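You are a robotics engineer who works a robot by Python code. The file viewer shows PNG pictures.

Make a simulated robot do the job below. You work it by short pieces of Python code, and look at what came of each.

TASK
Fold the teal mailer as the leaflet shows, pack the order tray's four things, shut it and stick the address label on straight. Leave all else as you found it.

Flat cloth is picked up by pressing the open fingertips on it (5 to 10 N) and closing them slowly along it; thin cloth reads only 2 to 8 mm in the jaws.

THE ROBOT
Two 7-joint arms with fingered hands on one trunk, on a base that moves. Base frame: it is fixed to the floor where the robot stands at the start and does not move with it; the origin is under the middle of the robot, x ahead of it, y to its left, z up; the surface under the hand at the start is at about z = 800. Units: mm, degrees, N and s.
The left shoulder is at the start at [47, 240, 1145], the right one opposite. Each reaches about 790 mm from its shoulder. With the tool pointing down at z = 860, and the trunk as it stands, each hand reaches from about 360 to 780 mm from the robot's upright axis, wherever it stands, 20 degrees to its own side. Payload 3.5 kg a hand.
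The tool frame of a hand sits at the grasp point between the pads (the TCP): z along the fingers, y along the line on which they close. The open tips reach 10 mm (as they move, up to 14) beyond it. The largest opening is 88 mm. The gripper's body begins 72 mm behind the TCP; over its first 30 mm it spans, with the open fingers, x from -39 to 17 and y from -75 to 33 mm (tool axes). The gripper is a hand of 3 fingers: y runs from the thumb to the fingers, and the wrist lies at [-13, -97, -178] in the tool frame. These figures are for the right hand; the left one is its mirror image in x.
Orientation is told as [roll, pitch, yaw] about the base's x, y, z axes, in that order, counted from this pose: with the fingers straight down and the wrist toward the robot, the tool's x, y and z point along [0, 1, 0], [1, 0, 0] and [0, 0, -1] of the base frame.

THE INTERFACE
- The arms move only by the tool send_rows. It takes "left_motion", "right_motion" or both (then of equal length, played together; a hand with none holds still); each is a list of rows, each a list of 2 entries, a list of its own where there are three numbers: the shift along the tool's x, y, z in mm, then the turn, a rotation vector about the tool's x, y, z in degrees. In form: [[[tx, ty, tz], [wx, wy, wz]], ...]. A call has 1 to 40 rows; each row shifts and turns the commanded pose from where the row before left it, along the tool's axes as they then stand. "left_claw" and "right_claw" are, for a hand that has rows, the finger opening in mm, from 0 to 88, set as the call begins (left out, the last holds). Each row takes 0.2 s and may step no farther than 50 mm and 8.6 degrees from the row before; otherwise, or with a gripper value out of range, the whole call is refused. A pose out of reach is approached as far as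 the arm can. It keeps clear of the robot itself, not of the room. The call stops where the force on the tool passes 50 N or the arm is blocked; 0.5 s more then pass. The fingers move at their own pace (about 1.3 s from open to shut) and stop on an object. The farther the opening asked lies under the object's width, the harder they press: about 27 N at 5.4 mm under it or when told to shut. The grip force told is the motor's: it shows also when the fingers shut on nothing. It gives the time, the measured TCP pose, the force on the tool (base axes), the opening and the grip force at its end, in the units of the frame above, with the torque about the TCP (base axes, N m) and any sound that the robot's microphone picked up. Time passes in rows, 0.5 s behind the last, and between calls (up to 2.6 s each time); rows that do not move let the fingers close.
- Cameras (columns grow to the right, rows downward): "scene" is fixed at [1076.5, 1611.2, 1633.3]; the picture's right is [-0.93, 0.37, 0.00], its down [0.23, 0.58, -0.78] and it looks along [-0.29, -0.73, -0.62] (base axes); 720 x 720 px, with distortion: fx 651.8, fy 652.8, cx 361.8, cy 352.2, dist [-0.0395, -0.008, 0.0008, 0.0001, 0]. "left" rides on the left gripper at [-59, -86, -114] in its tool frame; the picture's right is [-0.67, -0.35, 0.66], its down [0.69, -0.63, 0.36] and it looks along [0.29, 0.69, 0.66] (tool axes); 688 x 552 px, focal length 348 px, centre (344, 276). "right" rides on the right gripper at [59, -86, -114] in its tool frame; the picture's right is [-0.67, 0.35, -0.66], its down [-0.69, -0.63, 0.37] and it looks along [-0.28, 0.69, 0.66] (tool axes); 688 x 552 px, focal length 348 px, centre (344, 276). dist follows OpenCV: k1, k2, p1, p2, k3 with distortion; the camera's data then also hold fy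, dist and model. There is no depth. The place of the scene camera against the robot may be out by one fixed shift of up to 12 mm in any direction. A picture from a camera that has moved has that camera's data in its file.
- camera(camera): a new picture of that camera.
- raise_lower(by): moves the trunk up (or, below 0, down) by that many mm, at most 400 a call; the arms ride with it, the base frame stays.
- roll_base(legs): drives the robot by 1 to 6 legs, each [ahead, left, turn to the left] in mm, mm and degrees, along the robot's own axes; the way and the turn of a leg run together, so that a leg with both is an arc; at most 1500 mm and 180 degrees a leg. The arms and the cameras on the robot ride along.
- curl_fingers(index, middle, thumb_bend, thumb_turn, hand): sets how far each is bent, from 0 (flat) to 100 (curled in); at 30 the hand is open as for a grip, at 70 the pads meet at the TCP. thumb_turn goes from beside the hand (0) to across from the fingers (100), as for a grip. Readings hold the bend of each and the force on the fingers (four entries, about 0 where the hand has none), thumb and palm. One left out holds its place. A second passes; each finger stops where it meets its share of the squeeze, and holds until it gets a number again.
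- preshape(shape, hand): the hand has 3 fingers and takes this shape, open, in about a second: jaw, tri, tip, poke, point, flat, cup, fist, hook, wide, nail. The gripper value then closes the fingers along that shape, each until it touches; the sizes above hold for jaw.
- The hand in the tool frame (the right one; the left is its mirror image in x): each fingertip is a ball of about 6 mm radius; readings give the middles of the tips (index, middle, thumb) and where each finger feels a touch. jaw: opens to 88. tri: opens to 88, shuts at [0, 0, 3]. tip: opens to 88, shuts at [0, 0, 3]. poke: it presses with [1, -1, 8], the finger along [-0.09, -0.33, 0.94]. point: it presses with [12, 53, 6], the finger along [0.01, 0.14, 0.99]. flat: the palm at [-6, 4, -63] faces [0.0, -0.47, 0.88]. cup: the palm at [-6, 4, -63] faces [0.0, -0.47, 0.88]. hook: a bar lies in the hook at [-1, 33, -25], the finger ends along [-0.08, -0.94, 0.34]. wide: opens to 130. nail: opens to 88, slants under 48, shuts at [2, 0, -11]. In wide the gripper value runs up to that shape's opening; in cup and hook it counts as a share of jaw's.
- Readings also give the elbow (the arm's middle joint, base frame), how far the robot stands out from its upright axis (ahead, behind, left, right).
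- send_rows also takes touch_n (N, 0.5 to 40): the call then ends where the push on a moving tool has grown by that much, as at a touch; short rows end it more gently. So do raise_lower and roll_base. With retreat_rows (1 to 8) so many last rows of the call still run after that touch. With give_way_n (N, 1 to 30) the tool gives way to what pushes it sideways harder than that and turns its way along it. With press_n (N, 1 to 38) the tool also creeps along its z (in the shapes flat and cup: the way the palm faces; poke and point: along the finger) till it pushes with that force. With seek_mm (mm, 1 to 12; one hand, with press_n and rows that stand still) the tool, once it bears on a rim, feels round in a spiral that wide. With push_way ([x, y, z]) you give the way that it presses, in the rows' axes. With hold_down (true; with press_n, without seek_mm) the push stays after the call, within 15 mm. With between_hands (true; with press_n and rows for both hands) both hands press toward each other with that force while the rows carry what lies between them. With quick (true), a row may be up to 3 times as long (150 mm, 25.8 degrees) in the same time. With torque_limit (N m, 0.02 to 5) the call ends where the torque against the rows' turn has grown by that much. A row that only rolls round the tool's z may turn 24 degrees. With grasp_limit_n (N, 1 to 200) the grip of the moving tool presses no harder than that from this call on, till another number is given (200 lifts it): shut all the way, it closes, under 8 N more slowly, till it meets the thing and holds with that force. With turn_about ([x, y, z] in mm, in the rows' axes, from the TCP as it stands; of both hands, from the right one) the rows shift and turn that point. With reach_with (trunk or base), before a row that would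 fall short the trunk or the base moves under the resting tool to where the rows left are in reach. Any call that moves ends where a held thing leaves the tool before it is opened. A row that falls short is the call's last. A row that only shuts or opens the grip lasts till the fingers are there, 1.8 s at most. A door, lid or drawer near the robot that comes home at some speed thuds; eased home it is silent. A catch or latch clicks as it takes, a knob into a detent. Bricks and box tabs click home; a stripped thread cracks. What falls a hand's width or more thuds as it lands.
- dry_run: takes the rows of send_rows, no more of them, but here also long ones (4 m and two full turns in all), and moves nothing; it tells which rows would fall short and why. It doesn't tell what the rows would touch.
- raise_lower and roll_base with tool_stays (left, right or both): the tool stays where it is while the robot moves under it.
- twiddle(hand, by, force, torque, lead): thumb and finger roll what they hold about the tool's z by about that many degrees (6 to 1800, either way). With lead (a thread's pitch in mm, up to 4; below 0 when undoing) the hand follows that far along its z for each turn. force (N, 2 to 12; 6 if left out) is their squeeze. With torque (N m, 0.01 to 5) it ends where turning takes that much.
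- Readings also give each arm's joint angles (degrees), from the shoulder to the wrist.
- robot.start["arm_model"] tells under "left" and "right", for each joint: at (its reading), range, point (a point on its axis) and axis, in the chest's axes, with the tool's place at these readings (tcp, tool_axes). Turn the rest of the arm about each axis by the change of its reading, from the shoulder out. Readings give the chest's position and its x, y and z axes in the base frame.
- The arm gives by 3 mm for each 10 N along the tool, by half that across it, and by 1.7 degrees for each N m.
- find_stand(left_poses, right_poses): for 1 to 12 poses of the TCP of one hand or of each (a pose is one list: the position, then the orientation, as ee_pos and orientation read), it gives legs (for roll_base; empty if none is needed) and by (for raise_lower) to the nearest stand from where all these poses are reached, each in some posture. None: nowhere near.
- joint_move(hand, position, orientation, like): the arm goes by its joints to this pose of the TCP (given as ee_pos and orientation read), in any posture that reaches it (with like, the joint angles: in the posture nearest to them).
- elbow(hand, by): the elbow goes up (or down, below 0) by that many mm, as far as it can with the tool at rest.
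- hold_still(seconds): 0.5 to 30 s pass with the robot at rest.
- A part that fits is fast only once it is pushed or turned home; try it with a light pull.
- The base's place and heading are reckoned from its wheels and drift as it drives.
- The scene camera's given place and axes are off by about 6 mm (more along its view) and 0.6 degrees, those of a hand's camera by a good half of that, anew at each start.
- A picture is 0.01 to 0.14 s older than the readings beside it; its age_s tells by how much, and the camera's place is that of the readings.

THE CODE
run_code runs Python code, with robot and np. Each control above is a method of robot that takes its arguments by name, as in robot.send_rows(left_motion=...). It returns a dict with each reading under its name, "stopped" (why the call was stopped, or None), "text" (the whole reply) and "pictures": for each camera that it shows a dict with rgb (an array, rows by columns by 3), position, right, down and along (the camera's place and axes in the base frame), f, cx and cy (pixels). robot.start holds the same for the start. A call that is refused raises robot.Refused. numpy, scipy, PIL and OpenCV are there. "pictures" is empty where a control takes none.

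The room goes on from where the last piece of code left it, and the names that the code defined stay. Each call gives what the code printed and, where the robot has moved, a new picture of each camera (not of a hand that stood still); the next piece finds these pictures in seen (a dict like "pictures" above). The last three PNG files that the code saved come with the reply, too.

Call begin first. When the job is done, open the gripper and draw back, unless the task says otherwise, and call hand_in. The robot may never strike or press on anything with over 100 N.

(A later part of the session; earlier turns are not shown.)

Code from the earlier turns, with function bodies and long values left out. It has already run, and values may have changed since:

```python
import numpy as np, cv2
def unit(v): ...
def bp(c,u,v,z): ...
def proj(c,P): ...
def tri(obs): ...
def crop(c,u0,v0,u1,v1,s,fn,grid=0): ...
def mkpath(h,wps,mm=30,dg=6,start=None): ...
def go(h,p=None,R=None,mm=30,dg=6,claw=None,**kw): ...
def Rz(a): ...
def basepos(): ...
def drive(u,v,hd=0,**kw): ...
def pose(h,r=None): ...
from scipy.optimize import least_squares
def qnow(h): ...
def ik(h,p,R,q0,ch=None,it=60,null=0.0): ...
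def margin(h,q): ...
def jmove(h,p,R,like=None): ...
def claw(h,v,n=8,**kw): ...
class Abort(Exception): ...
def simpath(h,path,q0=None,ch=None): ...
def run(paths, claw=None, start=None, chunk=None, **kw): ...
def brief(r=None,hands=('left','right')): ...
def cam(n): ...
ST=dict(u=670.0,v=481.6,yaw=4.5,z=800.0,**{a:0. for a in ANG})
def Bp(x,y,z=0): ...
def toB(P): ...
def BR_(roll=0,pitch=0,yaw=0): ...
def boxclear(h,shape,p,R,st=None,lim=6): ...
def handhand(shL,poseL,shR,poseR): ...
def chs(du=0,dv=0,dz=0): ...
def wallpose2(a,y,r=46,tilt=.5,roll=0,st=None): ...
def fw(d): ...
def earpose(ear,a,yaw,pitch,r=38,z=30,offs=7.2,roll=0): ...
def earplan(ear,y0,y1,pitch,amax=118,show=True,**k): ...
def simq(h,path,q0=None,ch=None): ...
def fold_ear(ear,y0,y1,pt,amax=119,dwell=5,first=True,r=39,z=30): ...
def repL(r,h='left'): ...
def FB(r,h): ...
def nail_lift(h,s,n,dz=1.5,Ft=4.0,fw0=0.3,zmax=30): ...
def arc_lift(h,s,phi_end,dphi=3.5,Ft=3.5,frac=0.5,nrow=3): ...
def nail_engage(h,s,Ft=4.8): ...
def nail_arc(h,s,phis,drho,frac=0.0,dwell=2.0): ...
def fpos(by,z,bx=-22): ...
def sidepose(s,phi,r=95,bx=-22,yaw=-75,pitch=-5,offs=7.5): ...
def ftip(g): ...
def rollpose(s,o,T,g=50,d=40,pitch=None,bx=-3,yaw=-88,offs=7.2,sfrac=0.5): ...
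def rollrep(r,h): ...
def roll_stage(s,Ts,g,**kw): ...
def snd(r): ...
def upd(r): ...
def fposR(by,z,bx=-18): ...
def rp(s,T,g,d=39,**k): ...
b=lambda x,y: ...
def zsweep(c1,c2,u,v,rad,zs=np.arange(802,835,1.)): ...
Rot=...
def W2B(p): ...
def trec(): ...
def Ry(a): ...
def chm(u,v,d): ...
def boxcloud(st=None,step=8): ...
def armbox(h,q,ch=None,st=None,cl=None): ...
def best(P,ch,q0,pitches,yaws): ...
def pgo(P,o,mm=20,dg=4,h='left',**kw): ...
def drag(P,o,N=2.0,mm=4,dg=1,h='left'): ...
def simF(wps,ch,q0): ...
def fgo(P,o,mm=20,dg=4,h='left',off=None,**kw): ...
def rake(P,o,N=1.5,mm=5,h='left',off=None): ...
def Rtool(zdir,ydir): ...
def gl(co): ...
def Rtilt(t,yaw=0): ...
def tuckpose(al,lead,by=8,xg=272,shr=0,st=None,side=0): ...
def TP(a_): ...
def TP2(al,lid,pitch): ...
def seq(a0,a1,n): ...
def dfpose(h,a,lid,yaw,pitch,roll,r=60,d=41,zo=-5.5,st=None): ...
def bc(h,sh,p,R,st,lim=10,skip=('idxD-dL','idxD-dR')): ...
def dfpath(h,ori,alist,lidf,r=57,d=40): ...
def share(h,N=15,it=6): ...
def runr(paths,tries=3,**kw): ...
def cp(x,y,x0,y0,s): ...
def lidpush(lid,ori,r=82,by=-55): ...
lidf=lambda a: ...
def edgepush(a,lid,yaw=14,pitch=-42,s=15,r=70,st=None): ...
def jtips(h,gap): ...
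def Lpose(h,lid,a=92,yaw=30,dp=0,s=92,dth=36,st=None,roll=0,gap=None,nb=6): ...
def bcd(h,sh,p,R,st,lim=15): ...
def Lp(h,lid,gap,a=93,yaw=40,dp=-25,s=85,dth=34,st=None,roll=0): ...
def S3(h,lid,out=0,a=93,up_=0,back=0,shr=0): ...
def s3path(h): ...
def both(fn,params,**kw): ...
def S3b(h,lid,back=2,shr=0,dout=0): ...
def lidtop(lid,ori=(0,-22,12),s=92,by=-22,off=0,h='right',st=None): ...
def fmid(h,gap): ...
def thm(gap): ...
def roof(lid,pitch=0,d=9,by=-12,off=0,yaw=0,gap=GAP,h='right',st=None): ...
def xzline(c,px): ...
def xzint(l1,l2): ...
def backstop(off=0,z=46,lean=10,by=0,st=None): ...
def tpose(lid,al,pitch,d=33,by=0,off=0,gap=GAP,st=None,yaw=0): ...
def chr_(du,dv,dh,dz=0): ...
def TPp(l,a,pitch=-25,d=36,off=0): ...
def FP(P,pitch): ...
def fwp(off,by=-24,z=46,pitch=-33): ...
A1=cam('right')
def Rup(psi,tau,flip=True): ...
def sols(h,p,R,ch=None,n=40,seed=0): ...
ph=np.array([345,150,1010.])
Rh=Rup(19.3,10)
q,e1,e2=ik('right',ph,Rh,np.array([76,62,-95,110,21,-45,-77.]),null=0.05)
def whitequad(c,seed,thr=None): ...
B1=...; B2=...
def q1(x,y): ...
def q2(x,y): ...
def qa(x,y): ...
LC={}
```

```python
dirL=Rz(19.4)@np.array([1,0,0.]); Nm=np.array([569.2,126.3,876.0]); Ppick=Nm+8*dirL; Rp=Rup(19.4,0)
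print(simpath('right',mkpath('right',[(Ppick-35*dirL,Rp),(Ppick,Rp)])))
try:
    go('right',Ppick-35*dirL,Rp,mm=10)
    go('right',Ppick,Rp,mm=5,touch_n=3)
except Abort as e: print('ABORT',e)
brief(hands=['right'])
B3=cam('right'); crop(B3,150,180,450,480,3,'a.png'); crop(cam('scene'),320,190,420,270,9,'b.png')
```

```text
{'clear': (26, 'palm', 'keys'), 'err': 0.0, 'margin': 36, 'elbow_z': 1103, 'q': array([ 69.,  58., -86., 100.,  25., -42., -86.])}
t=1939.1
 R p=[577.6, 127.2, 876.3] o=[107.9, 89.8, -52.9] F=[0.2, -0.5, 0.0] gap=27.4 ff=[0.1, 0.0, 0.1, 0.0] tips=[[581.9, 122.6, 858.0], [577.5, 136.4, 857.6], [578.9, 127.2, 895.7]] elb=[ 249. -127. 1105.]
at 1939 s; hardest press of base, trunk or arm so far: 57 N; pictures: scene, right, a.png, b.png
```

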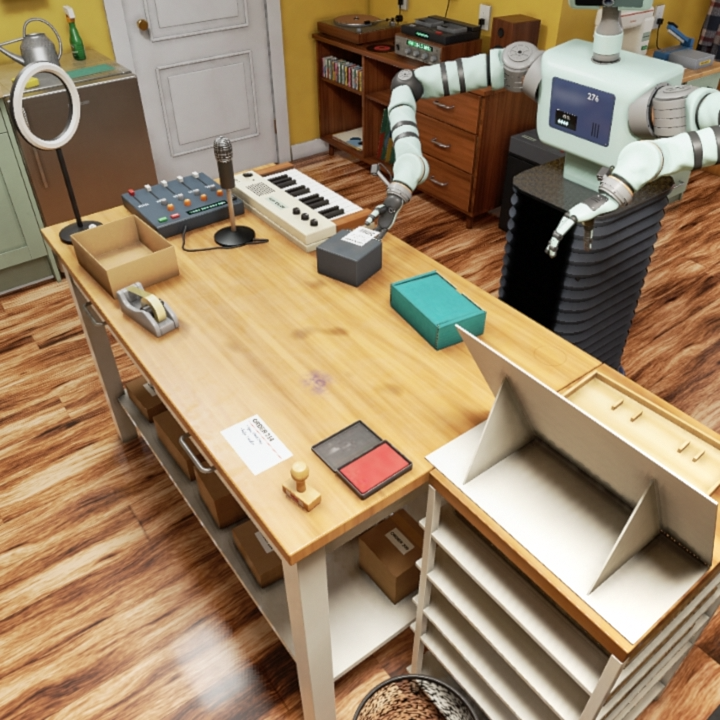

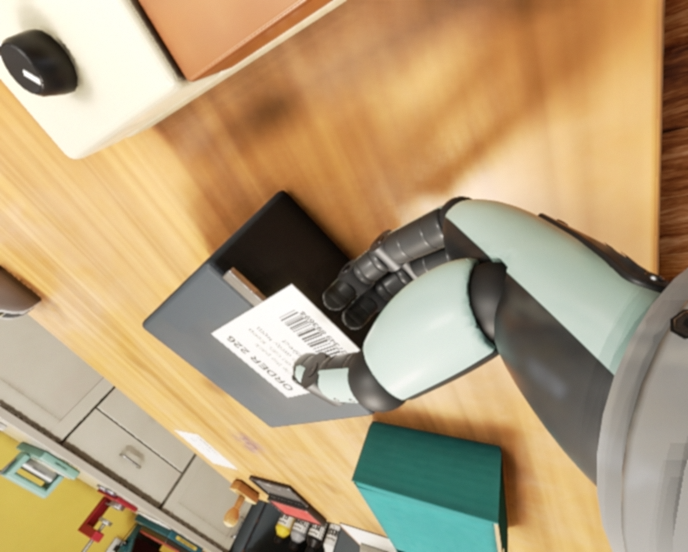

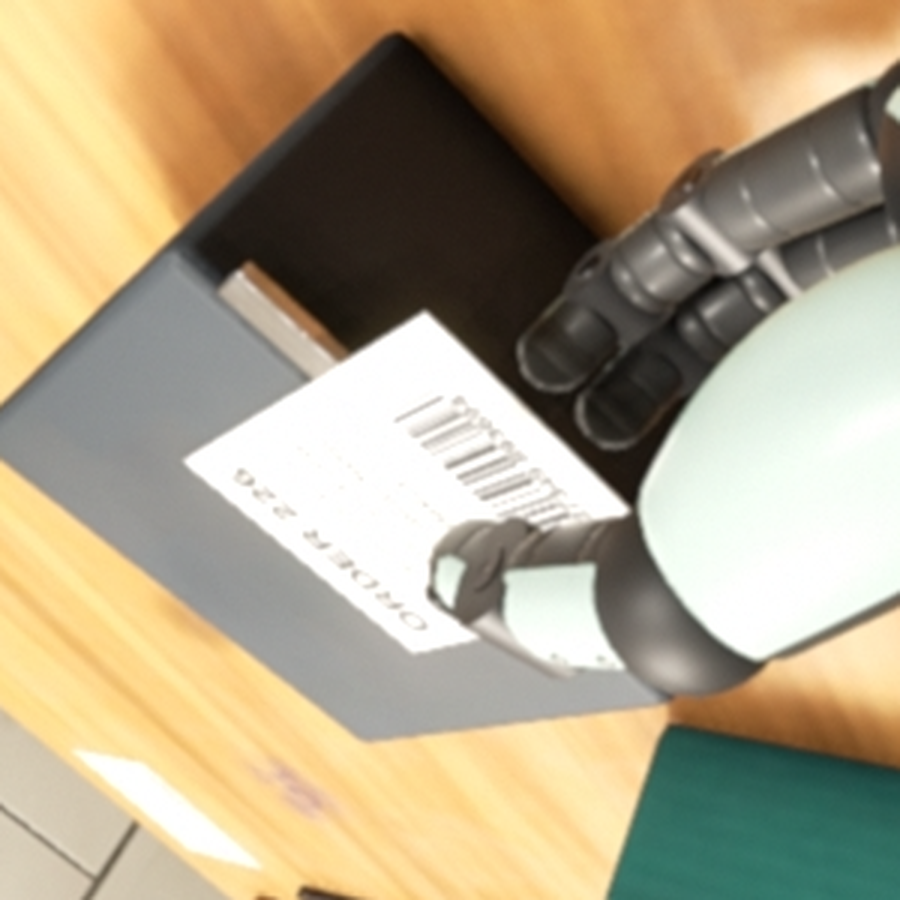

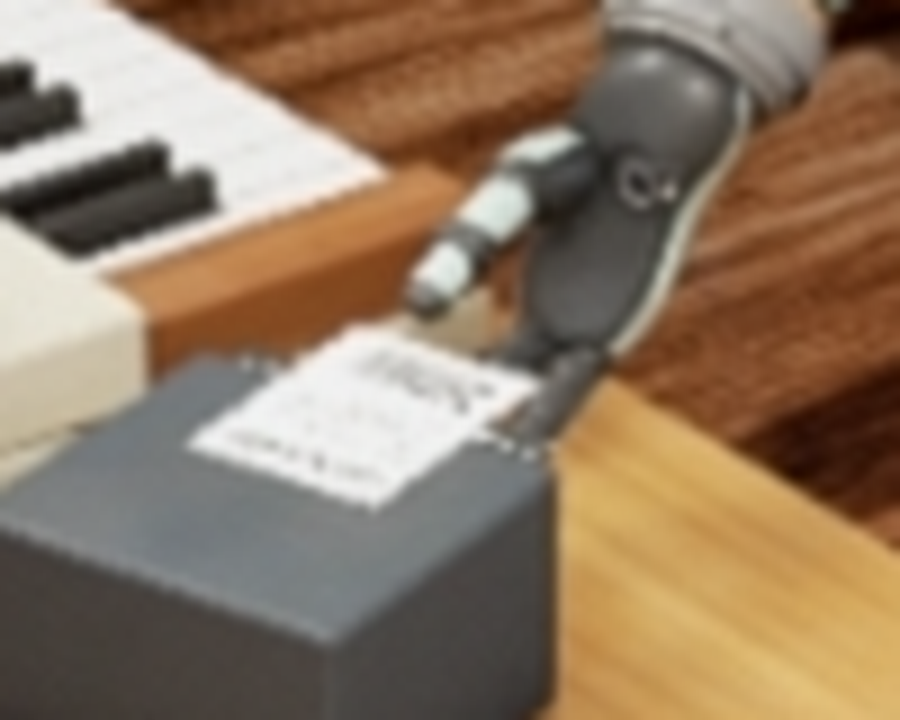

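```python
def q3(x,y): return (150+x/3-0.33,180+y/3-0.33)
pR,RR=pose('right')
for z in [874,876,878]:
    P_=[bp(B3,*q3(*a),z) for a in [(425,310),(182,461),(413,656),(631,512)]]
    print(z,np.round([RR.T@(P-pR) for P in P_],1).tolist(),[round(float(np.linalg.norm(P_[i]-P_[(i+1)%4])),1) for i in range(4)])
claw('right',10,n=5); brief(hands=['right'])
claw('right',0,n=10,grasp_limit_n=7); brief(hands=['right'])
B4=cam('right'); crop(B4,150,180,450,480,3,'a.png'); crop(cam('scene'),320,190,420,270,9,'b.png')
```

```text
874 [[25.7, 2.4, -5.6], [25.8, 2.5, 76.9], [-34.9, 2.3, 76.5], [-16.8, 2.2, -5.7]] [82.5, 60.8, 84.1, 42.5]
876 [[26.3, 0.4, -8.1], [26.4, 0.5, 72.5], [-33.0, 0.3, 72.1], [-15.2, 0.2, -8.2]] [80.7, 59.4, 82.2, 41.5]
878 [[26.9, -1.6, -10.6], [27.0, -1.5, 68.2], [-31.0, -1.7, 67.7], [-13.6, -1.8, -10.7]] [78.8, 58.0, 80.3, 40.5]
t=1941.3
 R p=[577.3, 127.3, 876.6] o=[108.9, 89.8, -52.0] F=[-0.4, -0.4, 0.1] gap=11.5 ff=[0.0, 0.1, 0.0, 0.0] tips=[[581.8, 124.6, 865.3], [577.4, 136.6, 865.6], [579.5, 127.9, 888.0]] elb=[ 249. -127. 1105.]
 left_mean force: [-0.18, 0.01, 0.0]
 right_mean force: [-0.06, -0.03, -0.1]
t=1943.9
 R p=[577.3, 127.3, 876.6] o=[108.5, 89.8, -52.1] F=[0.0, 0.9, 0.8] gap=0.0 ff=[3.5, 2.4, 5.7, 0.1] tips=[[581.9, 123.3, 872.6], [576.8, 137.6, 873.7], [579.3, 127.7, 881.7]] elb=[ 249. -127. 1105.]
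 left_mean force: [0.01, -0.06, -0.06]
 right_mean force: [-0.13, 0.1, -0.06]
 right_touch: [[4.8, -0.8, 2.2], [-8.9, -1.8, 2.5], [0.3, -1.1, 1.4]]
at 1944 s; hardest press of base, trunk or arm so far: 57 N; pictures: scene, right, a.png, b.png
```

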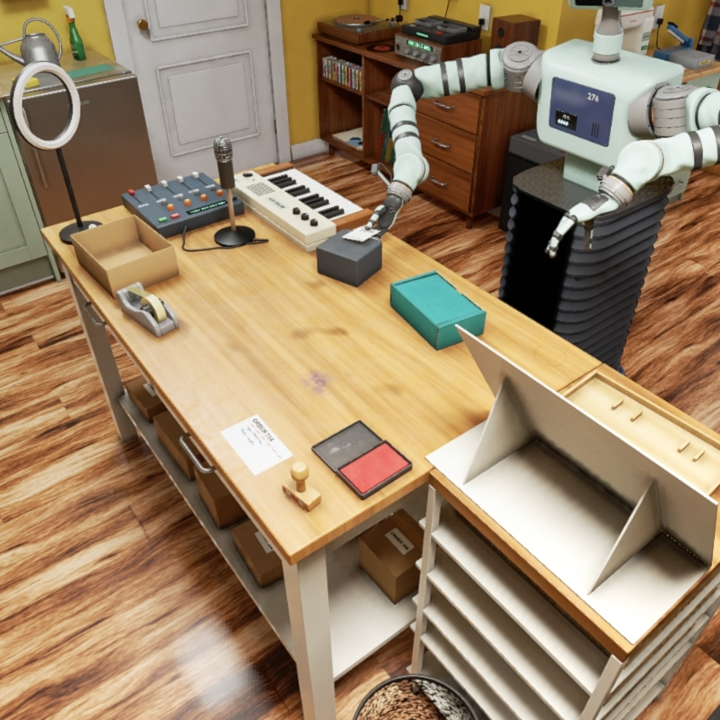

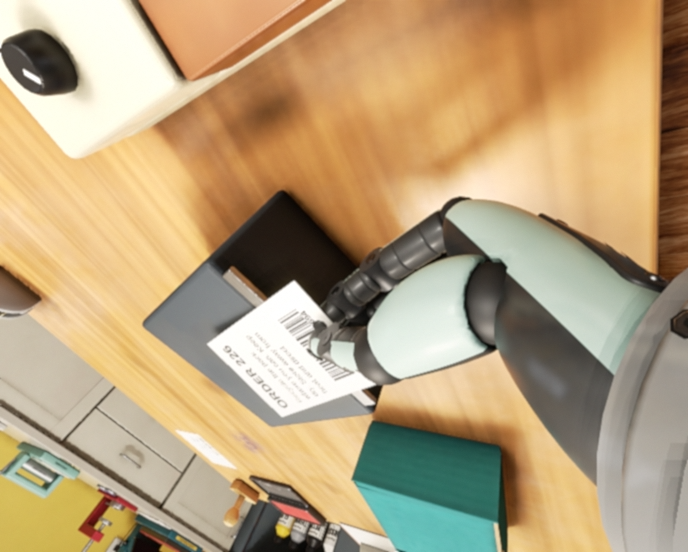

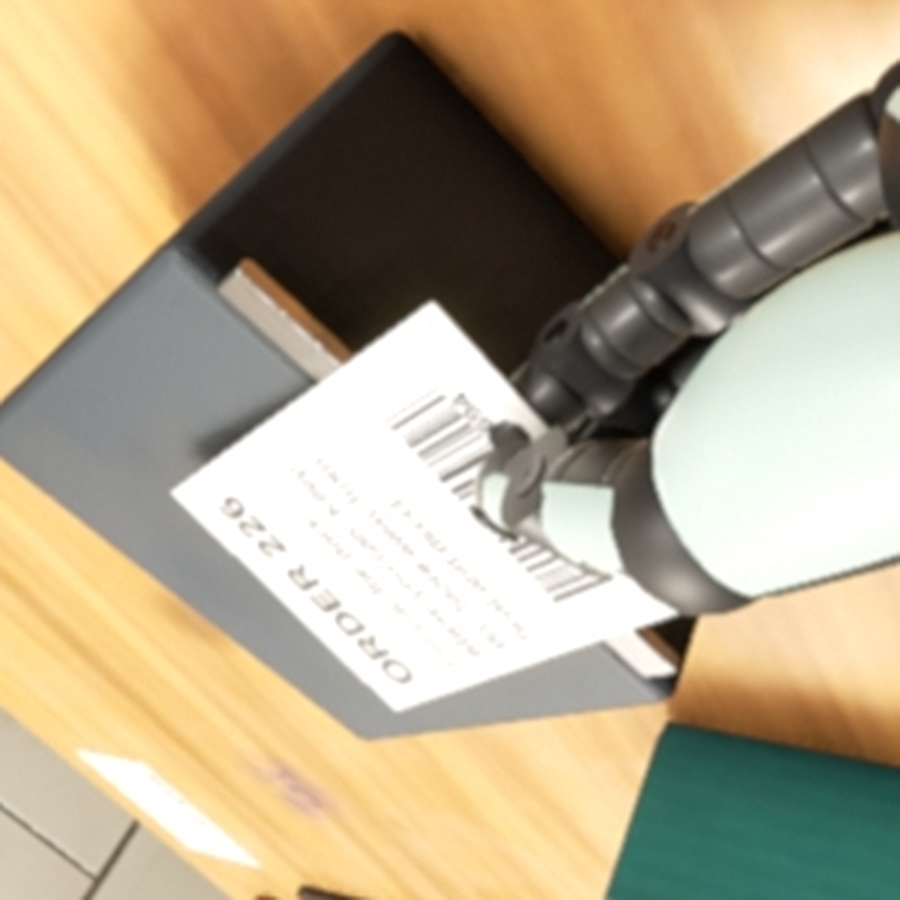

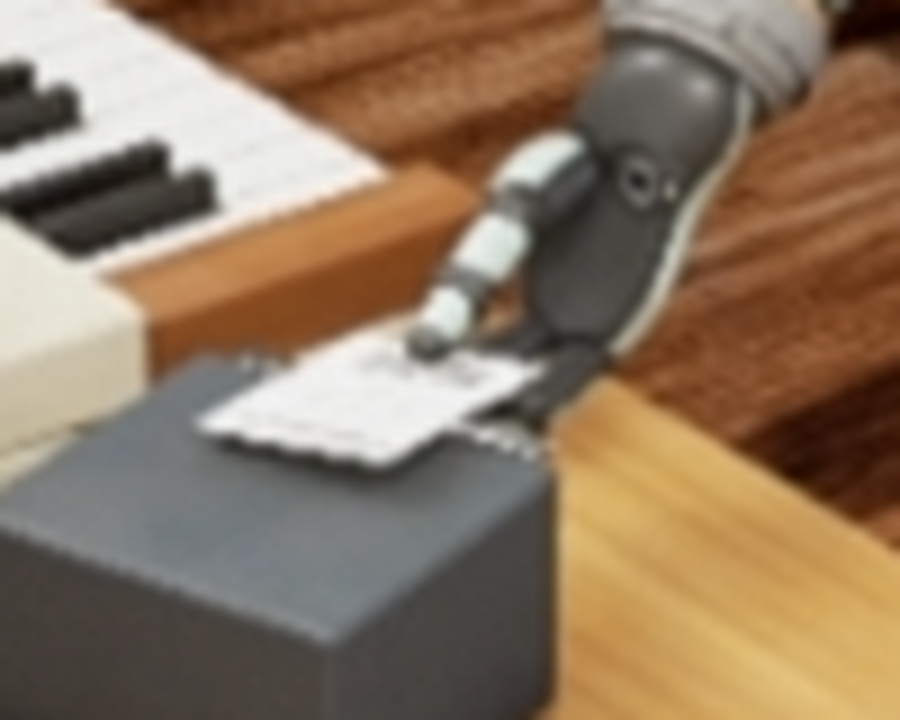

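```python
pR,RR=pose('right')
try:
    go('right',pR+np.array([0,0,15.])-5*dirL,RR,mm=4)
    go('right',np.array([560,200,950.]),Rup(10,8),mm=15,dg=3)
except Abort as e: print('ABORT',e)
brief(hands=['right'])
B5=cam('right'); crop(B5,180,250,420,450,5,'a.png'); crop(cam('scene'),330,160,480,290,7,'b.png')
```

```text
t=1947.0
 R p=[561.1, 200.9, 949.2] o=[-0.0, 81.7, -169.7] F=[0.4, 0.1, 0.2] gap=0.0 ff=[3.6, 2.3, 6.0, 0.0] tips=[[564.4, 196.1, 944.8], [561.7, 211.0, 945.9], [563.8, 201.1, 954.0]] elb=[ 293.  -71. 1156.]
 right_touch: [[4.7, -0.2, 1.8], [-8.1, -0.8, 2.9], [-1.4, -1.4, 2.1]]
at 1947 s; hardest press of base, trunk or arm so far: 57 N; pictures: scene, right, a.png, b.png
```

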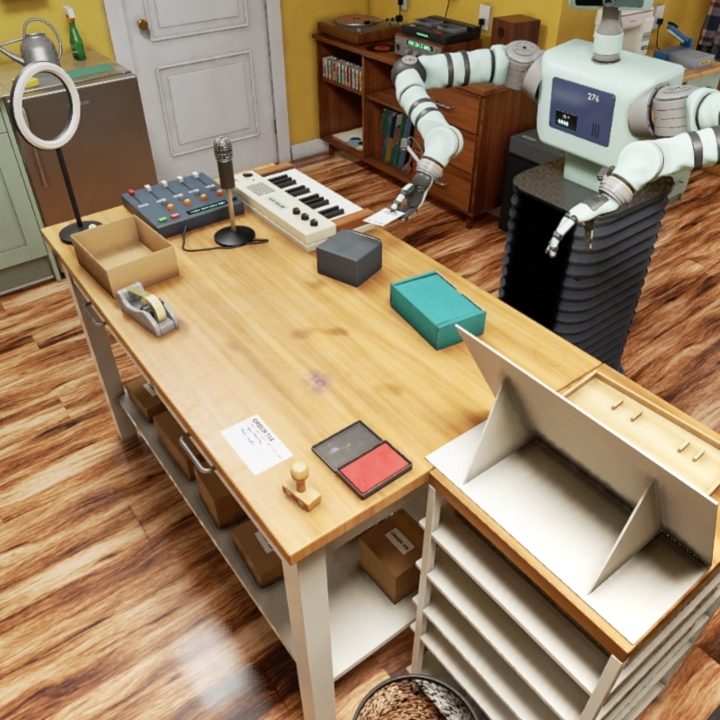

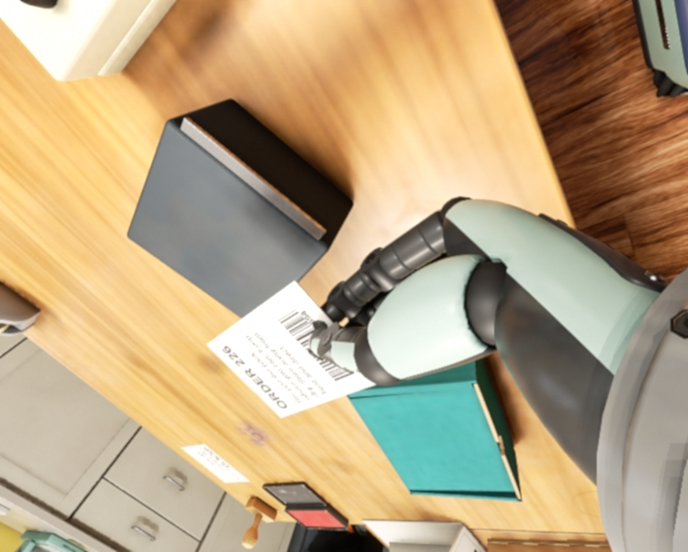

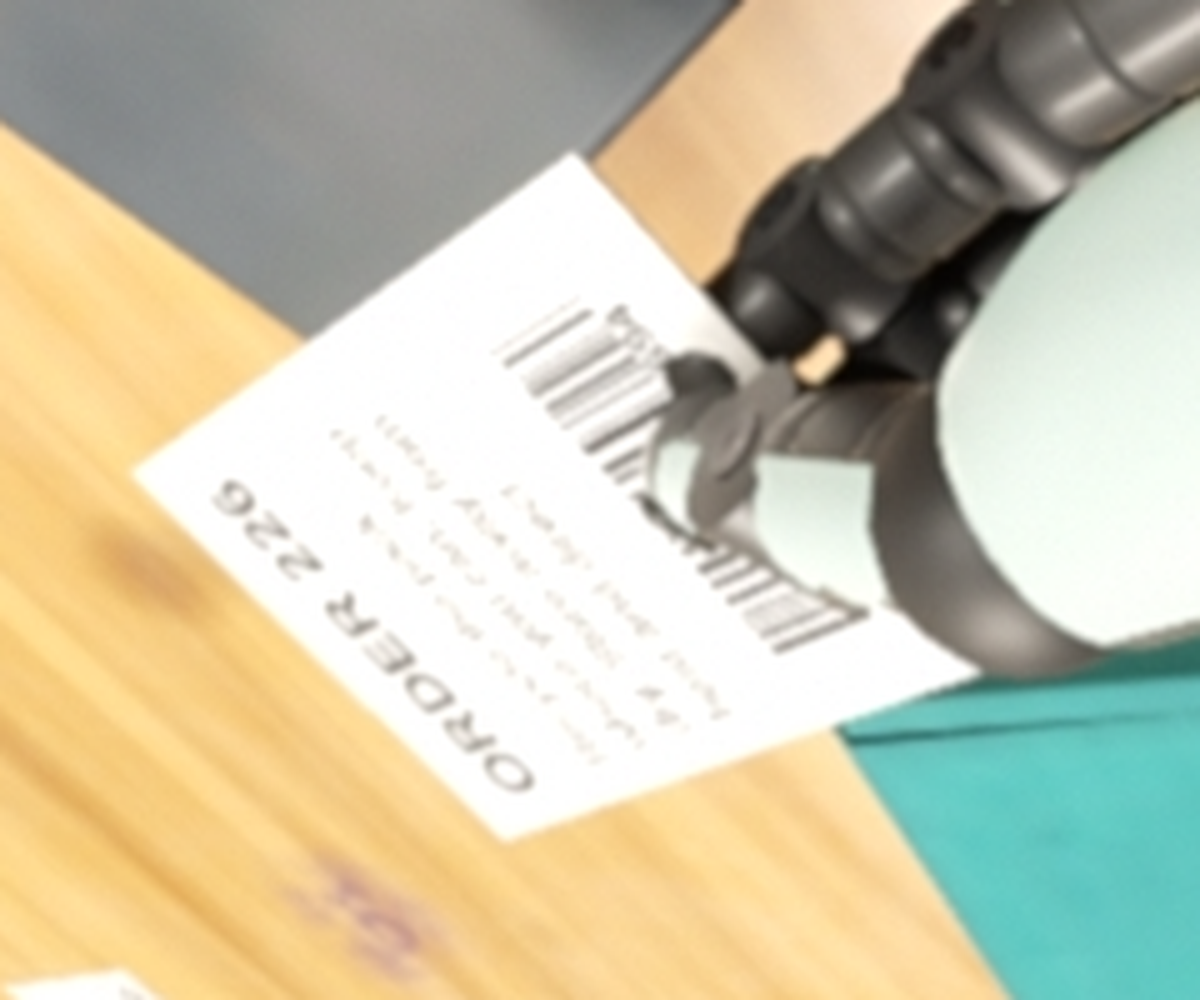

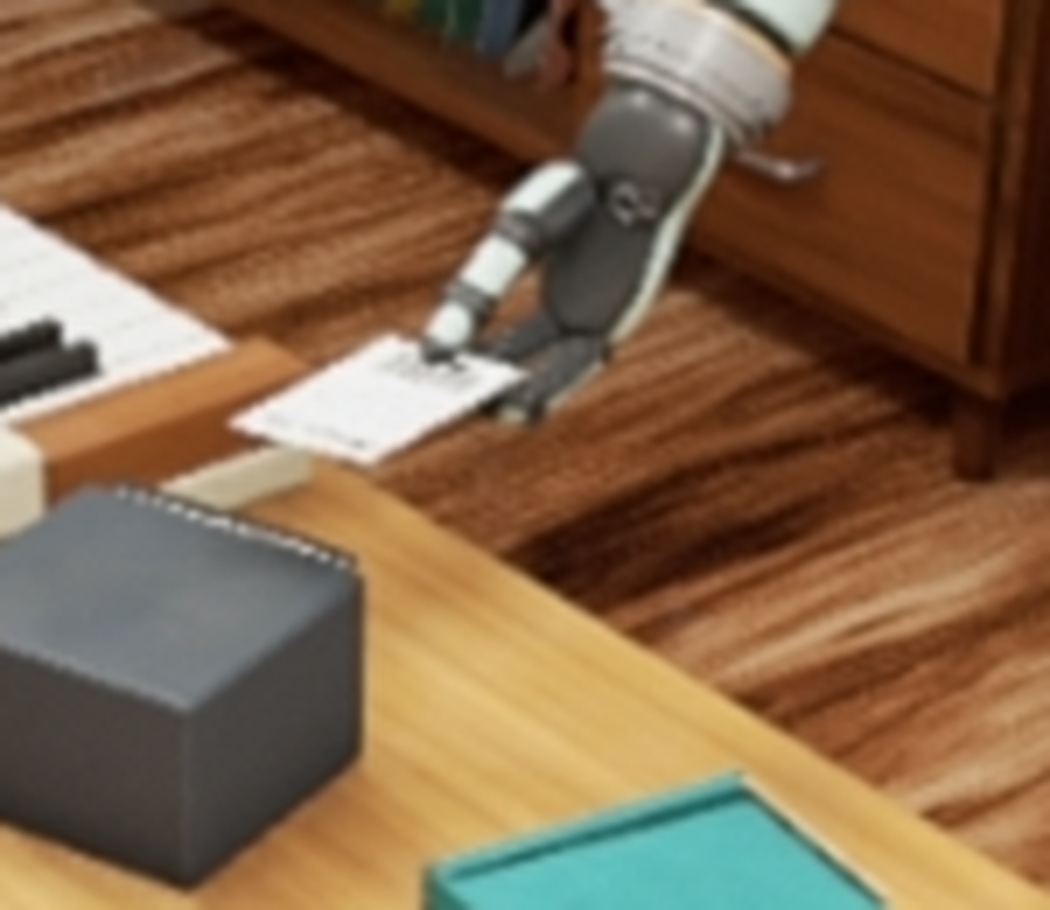

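```python
LW,LH=60.,80.
def labcorners(T,Q):  # label frame: x toward far (text top), y left, z up
    return {k:T+Q@np.array(v) for k,v in {'NR':(-LH/2,-LW/2,0),'FR':(LH/2,-LW/2,0),'FL':(LH/2,LW/2,0),'NL':(-LH/2,LW/2,0)}.items()}
Q0t=np.array([[0,-1,0],[0,0,-1],[1,0,0.]])  # label axes in the tool frame
def fitlab(obs,x0=None):
    # obs: (cam,(pR,RR),name or (n1,n2),px,py)
    def rs(x):
        Qt=Rot.from_rotvec(np.radians(x[3:])).as_matrix()@Q0t; out=[]
        for c,(p_,R_),nm,u_,v_ in obs:
            C=labcorners(p_+R_@x[:3],R_@Qt)
            if isinstance(nm,str): out+=list(np.array(proj(c,C[nm])).ravel()[:2]-[u_,v_])
            else:
                a=np.array(proj(c,C[nm[0]])).ravel()[:2]; b_=np.array(proj(c,C[nm[1]])).ravel()[:2]; d=unit(b_-a); out.append(d[0]*(v_-a[1])-d[1]*(u_-a[0]))
        out.append(0.5*(Qt[:,2]@(np.array([0,-1,2.])-x[:3])))
        return out
    r=least_squares(rs,np.array([-3,-6,32,10,0,0.]) if x0 is None else x0); return r.x,np.round(r.fun,1)
def q5(x,y): return (180+x/5-0.4,250+y/5-0.4)
PR5=pose('right')
ob5=[(B5,PR5,'NR',*q5(575,150)),(B5,PR5,'FR',*q5(132,472)),(B5,PR5,'FL',*q5(506,843)),(B5,PR5,('FL','NL'),*q5(975,678)),(B5,PR5,('NR','NL'),*q5(765,358))]
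XL,res_=fitlab(ob5); print(XL.round(2),res_)
def labpose(tilt,dz=0,dx=0,dy=0,dyaw=0,XL_=None,zl=58.6):
    x=XL if XL_ is None else XL_
    Qt=Rot.from_rotvec(np.radians(x[3:])).as_matrix()@Q0t
    Qw=Rz(ST['yaw']+dyaw)@Ry(tilt)
    far=Bp(39.5+dx,-20.5+dy,zl+dz); T=far-Qw@np.array([LH/2,0,0])
    R=Qw@Qt.T; return T-R@x[:3],R
for th in [8,11,14,17]:
    p,R=labpose(th); print(th,toB(p).round(1),np.degrees(np.arcsin(-R[2,2])).round(1),boxclear('right','jaw0',p,R,ST,10),'|',boxclear('right','jaw8',p+np.array([0,0,3.]),R,ST,10))
def presspose(bx=36,by=-20.5,z=65,lean=0):
    R=BR_(0,lean,0)@BR_(0,0,0).T@BR_(0,0,-84); return Bp(bx,by,z)-R@np.array([-2.5,0,3.]),R
pl,Rl=presspose(); p,R=labpose(14)
print(handhand('jaw28',(pl,Rl),'jaw0',(p,R)))
b0=basepos()
for (u_,v_,hd) in [(60,420,0),(80,440,-10),(60,450,-15),(100,470,0),(90,410,-15)]:
    ch=chr_(u_-b0[0],v_-b0[1],hd-b0[2])
    qr=ik('right',p,R,np.array([86,20,-75,80,60,-80,-75.]),ch=ch,null=0.05); ql=ik('left',pl,Rl,np.array([89,47,-107,57,-41,62,83.]),ch=ch,null=0.05)
    print((u_,v_,hd),qr[0].round(),round(qr[1],1),margin('right',qr[0]).round(),ql[0].round(),round(ql[1],1),margin('left',ql[0]).round())
```

```text
[-4.65 -5.86 31.71  7.09 -0.88  5.83] [ 0.2 -0.1  0.   0.   0.   0.   0.2 -0.3 -0.3]
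8 [-32.2 -25.   67.2] 15.0 midP-F:-4o midM-F:-4o idxP-F:2o idxM-F:2i midD-F:10i midM-lid:-7i midD-lid:-5o idxD-lid:-1o midP-lid:2i idxM-lid:4o idxP-lid:7o midM-tuck:-7i midP-tuck:1o idxM-tuck:4o midD-tuck:4i idxP-tuck:7o idxD-tuck:8i | midM-F:-3i midP-F:-3o idxM-F:2i idxP-F:3o midD-F:8i idxD-F:10i midM-lid:-7i midD-lid:-6o idxD-lid:-2o midP-lid:3i idxM-lid:4o idxP-lid:9o midM-tuck:-7o midP-tuck:3o midD-tuck:3i idxM-tuck:4o idxD-tuck:8i idxP-tuck:9o
11 [-31.7 -25.   71. ] 18.0 midP-F:-4o midM-F:-4o idxP-F:6o idxM-F:7o midM-lid:-4o midD-lid:-1o midP-lid:2o idxD-lid:3o idxM-lid:9o midM-tuck:-4i midP-tuck:2o midD-tuck:6i idxM-tuck:9o | midM-F:-3i midP-F:-2o idxM-F:7i idxP-F:8o midD-F:9i midM-lid:-3o midD-lid:-1o idxD-lid:2o midP-lid:3o idxM-lid:8o midM-tuck:-3o midP-tuck:3o midD-tuck:4i idxM-tuck:9o
14 [-30.9 -25.   74.7] 21.0 midP-F:-2o midM-F:-2o midM-lid:1o midD-lid:3o midP-lid:4o idxD-lid:7o midM-tuck:1i midP-tuck:4o midD-tuck:9i | midP-F:-0o midM-F:0i midM-lid:2o midD-lid:3o midP-lid:6o idxD-lid:6o midM-tuck:2o midP-tuck:6o midD-tuck:7i
17 [-30.  -25.   78.4] 24.0 midP-F:2o midM-F:2o midM-lid:6o midP-lid:7o midD-lid:8o midM-tuck:6i midP-tuck:7o | midP-F:4o midM-F:4o midM-lid:7o midD-lid:8o midP-lid:9o idxD-lid:10o midM-tuck:7o midP-tuck:9o
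idxM/thD:50
(60, 420, 0) [  82.   22.  -84.   92.   79. -108.  -47.] 0.0 45.0 [ 92.  19. -97.  37. -53.  66.  86.] 0.0 35.0
(80, 440, -10) [  84.   14.  -84.   89.   77. -105.  -53.] 0.0 37.0 [  93.   40. -102.   68.  -50.   46.  103.] 0.0 45.0
(60, 450, -15) [  85.    8.  -82.   80.   74. -100.  -63.] 0.0 31.0 [  91.   45. -102.   67.  -50.   47.  103.] 0.0 45.0
(100, 470, 0) [  81.   31.  -86.  109.   80. -112.  -39.] 0.0 35.0 [  95.   19. -100.   51.  -52.   53.  100.] 0.0 42.0
(90, 410, -15) [  86.    2.  -84.   80.   77. -104.  -56.] 0.0 25.0 [  92.   54. -105.   82.  -50.   40.  107.] 0.0 42.0
at 1947 s; hardest press of base, trunk or arm so far: 57 N; pictures: none, as the robot has not moved
```

```python
drive(70,435,hd=-8)
p,R=labpose(19,dz=35)
try:
    pth=mkpath('right',[(p+np.array([-10,-20,25]),R),(p,R)],mm=15,dg=3); print(simpath('right',pth))
    run({'right':pth})
    pl,Rl=presspose(bx=50,by=110,z=130); Rl=BR_(0,-5,-70)
    pthl=mkpath('left',[(pl,Rl)],mm=25); print(simpath('left',pthl),[handhand('jaw88',w,'jaw0',(p,R)) for w in pthl[-3:]])
    run({'left':pthl},claw={'left':28})
except Abort as e: print('ABORT',e)
brief(); print(qnow('left').round(),qnow('right').round())
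cL=cam('left'); cR=cam('right')
from PIL import Image,ImageDraw
def ovl(c,fn,s=3,box=None,lab=True,target=True,st=None):
    box=box or (0,0,c['rgb'].shape[1],c['rgb'].shape[0])
    im=Image.fromarray(c['rgb']).crop(box).resize(((box[2]-box[0])*s,(box[3]-box[1])*s),Image.BICUBIC); d=ImageDraw.Draw(im)
    def pl_(P,col):
        q=[np.array(proj(c,x)).ravel()[:2] for x in P]; q=[((a[0]-box[0]+0.5)*s,(a[1]-box[1]+0.5)*s) for a in q]; d.line(q+q[:1],fill=col,width=1)
    if lab:
        p_,R_=pose('right'); Qt=Rot.from_rotvec(np.radians(XL[3:])).as_matrix()@Q0t
        pl_(list(labcorners(p_+R_@XL[:3],R_@Qt).values()),(0,0,255))
    if target: pl_([Bp(x,y,58.6) for x,y in [(-40.5,-50.5),(39.5,-50.5),(39.5,9.5),(-40.5,9.5)]],(255,255,0))
    pl_([Bp(x,y,60.5) for x,y in [(-60.5,-95),(60.5,-95),(60.5,95),(-60.5,95)]],(255,0,0))
    pl_([Bp(x,y,0) for x,y in [(-60.5,-95),(60.5,-95),(60.5,95),(-60.5,95)]],(255,0,0))
    im.save(fn)
ovl(cL,'a.png',s=2); ovl(cR,'b.png',s=2)
```

```text
base [ 59.25757689 429.58802309  -7.8       ] None
{'clear': (92, 'palm', 'printer'), 'err': 0.0, 'margin': 38, 'elbow_z': 1155, 'q': array([ 97.,  16., -88.,  85.,  91., -97., -58.])}
{'clear': (148, 'flange', 'leaflet'), 'err': 0.1, 'margin': 19, 'elbow_z': 1152, 'q': array([ 82.,  56., -77.,  67., 145., -61., -42.])} ['idxD/thD:130', 'idxD/thD:121', 'idxD/thD:114']
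t=1958.7
 L p=[694.6, 532.6, 933.0] o=[-0.2, -5.1, -79.0] F=[0.8, 0.3, -0.6] gap=27.4 ff=[0.1, 0.0, 0.0, 0.0] tips=[[693.4, 511.9, 930.5], [707.2, 514.0, 931.3], [690.3, 552.9, 929.1]] elb=[ 434.  786. 1151.]
 R p=[593.1, 412.5, 917.1] o=[13.0, 63.6, -176.0] F=[0.6, 0.3, 0.1] gap=0.0 ff=[3.2, 2.4, 5.6, 0.0] tips=[[593.3, 406.7, 912.7], [595.9, 421.0, 911.7], [597.1, 412.0, 920.8]] elb=[ 403.  189. 1162.]
 right_touch: [[4.8, -0.3, 2.0], [-9.3, -1.3, 2.9], [-1.7, -0.7, 2.8]]
[ 80.  56. -75.  67. 144. -62. -42.] [ 97.  16. -89.  86.  92. -97. -57.]
at 1959 s; hardest press of base, trunk or arm so far: 57 N; pictures: scene, right, left, a.png, b.png
```

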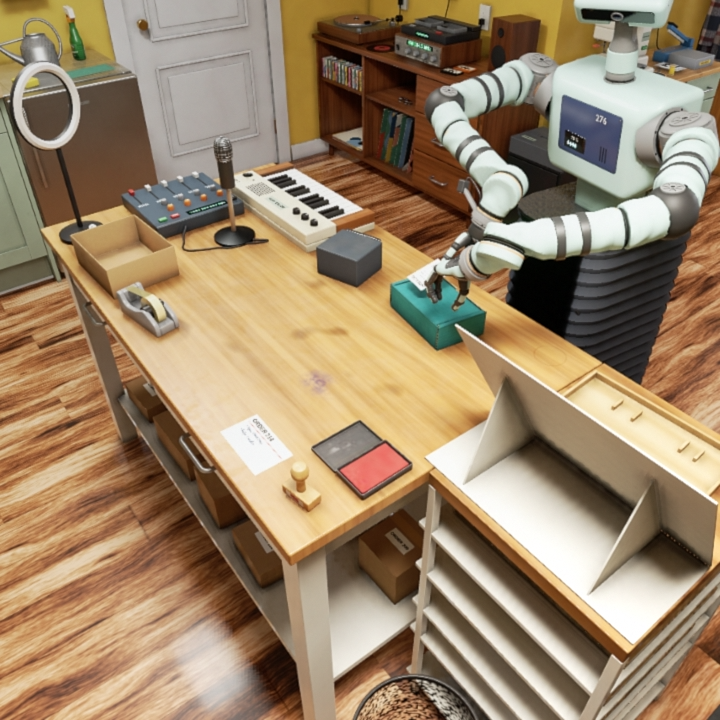

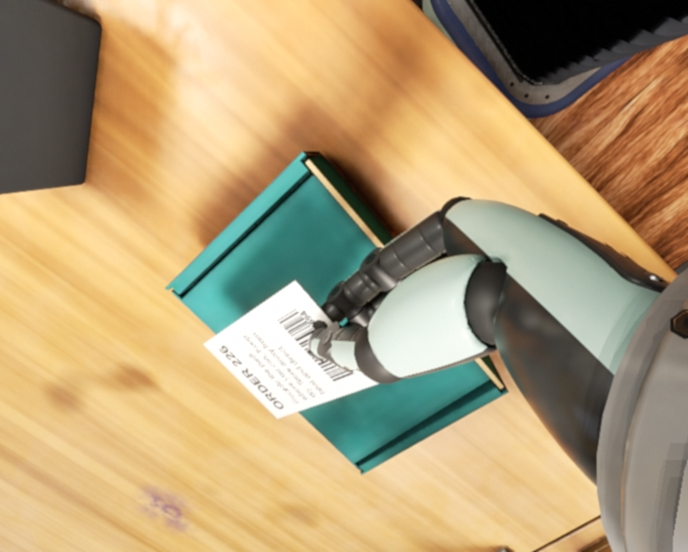

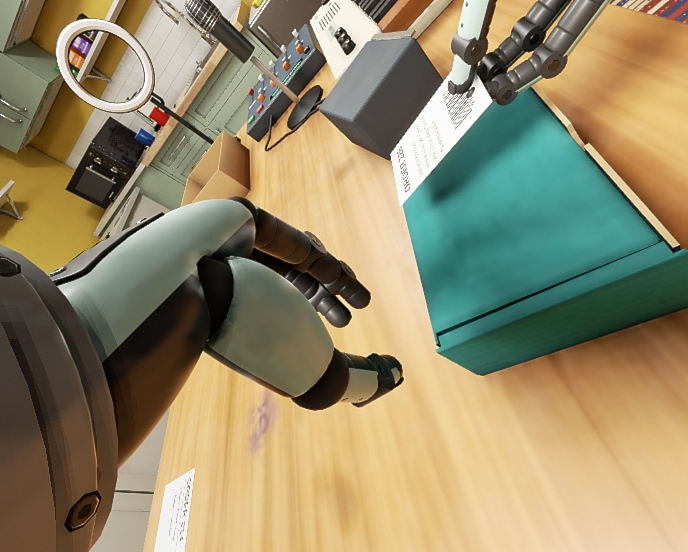

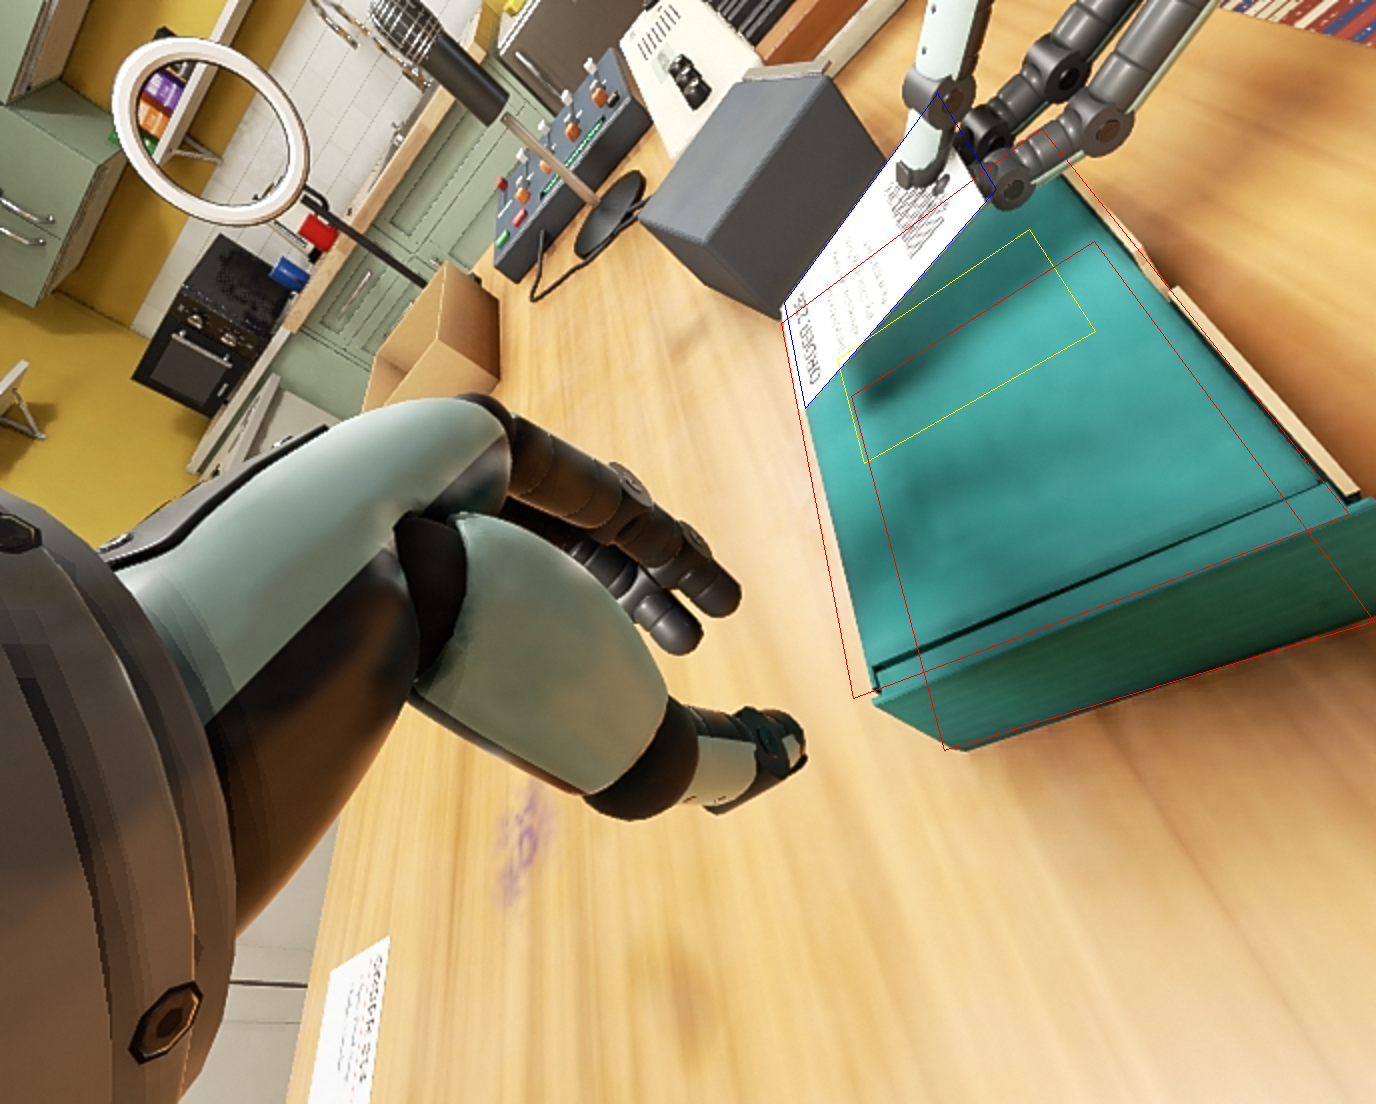

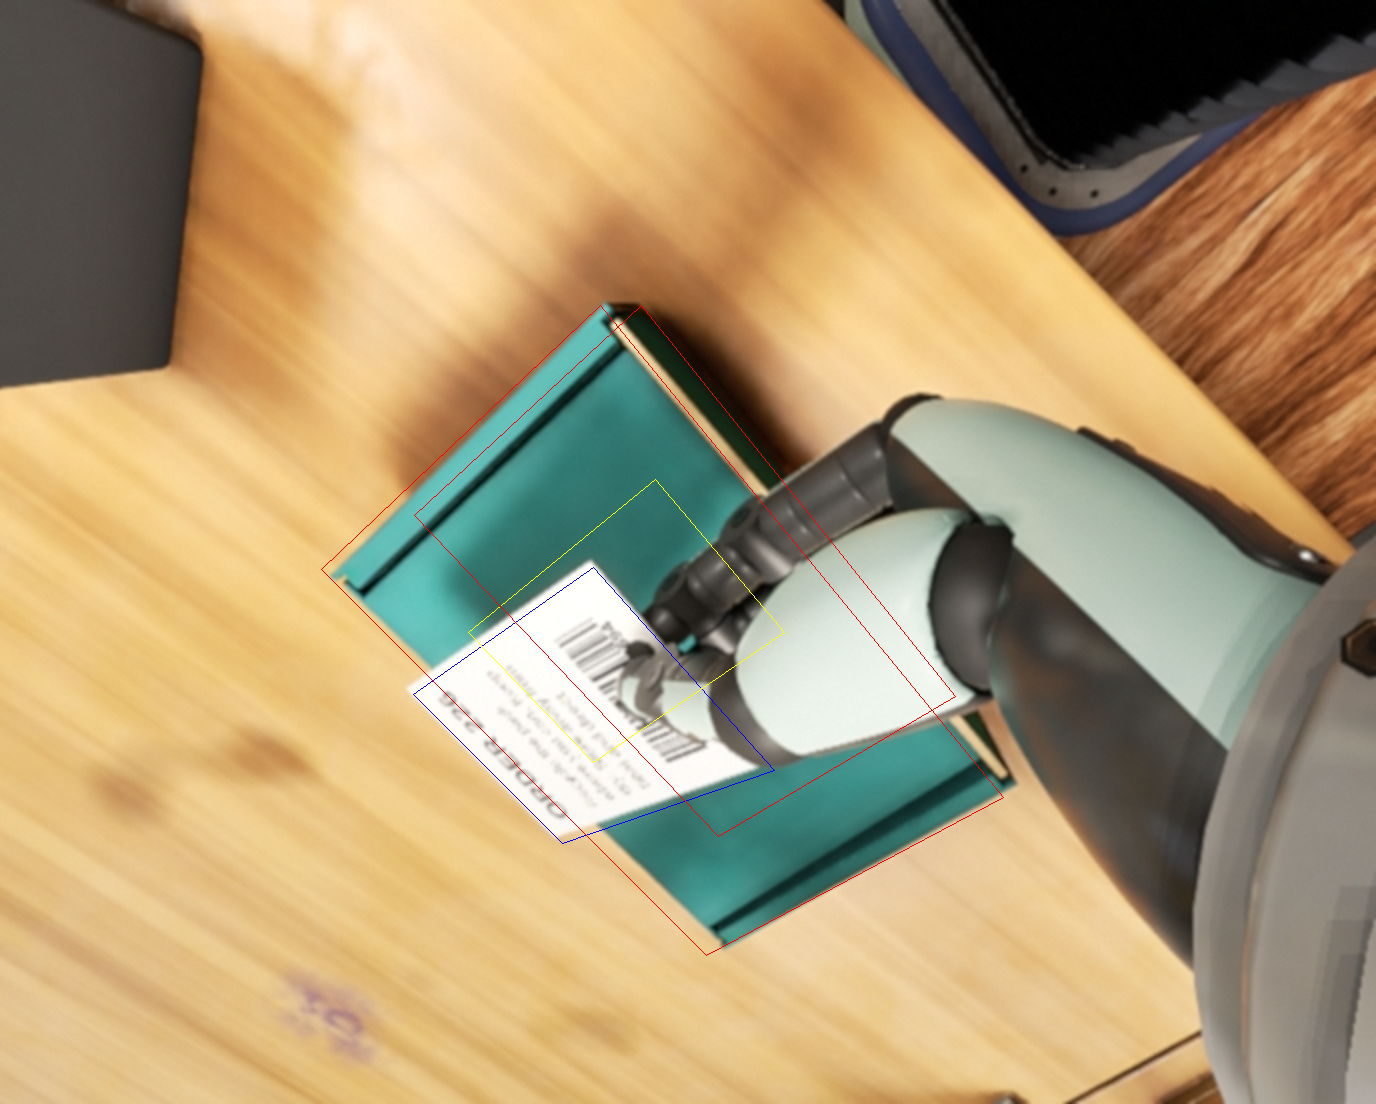

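```python
def zoom(c,pts,r=14,s=10,fn='a.png'):
    ims=[]
    for (x,y) in pts:
        x,y=int(round(x)),int(round(y))
        im=Image.fromarray(c['rgb']).crop((x-r,y-r,x+r+1,y+r+1)).resize(((2*r+1)*s,)*2,Image.BICUBIC); d=ImageDraw.Draw(im)
        for k in range(-r,r+1):
            if (x+k)%5==0: d.line([((k+r+0.5)*s,0),((k+r+0.5)*s,8)],fill=(255,0,0)); d.text(((k+r+0.5)*s-8,9),str(x+k),fill=(255,0,0))
            if (y+k)%5==0: d.line([(0,(k+r+0.5)*s),(8,(k+r+0.5)*s)],fill=(255,0,0)); d.text((9,(k+r+0.5)*s-5),str(y+k),fill=(255,0,0))
        cc=(r+0.5)*s; d.line([(cc-6,cc),(cc+6,cc)],fill=(255,0,255)); d.line([(cc,cc-6),(cc,cc+6)],fill=(255,0,255))
        ims.append(im)
    n=len(ims); w=ims[0].size[0]; cols=min(n,4); out=Image.new('RGB',(cols*(w+4),((n+cols-1)//cols)*(w+4)))
    for i,im in enumerate(ims): out.paste(im,((i%cols)*(w+4),(i//cols)*(w+4)))
    out.save(fn)
zoom(cR,[(303,152),(166,288),(361,473),(507,391),(296,280),(203,344),(278,418),(370,380)],fn='a.png')
zoom(cL,[(436,350),(482,375),(674,250),(390,155),(402,205),(495,100)],fn='b.png')
```

```text
at 1959 s; hardest press of base, trunk or arm so far: 57 N; pictures: a.png, b.png
```

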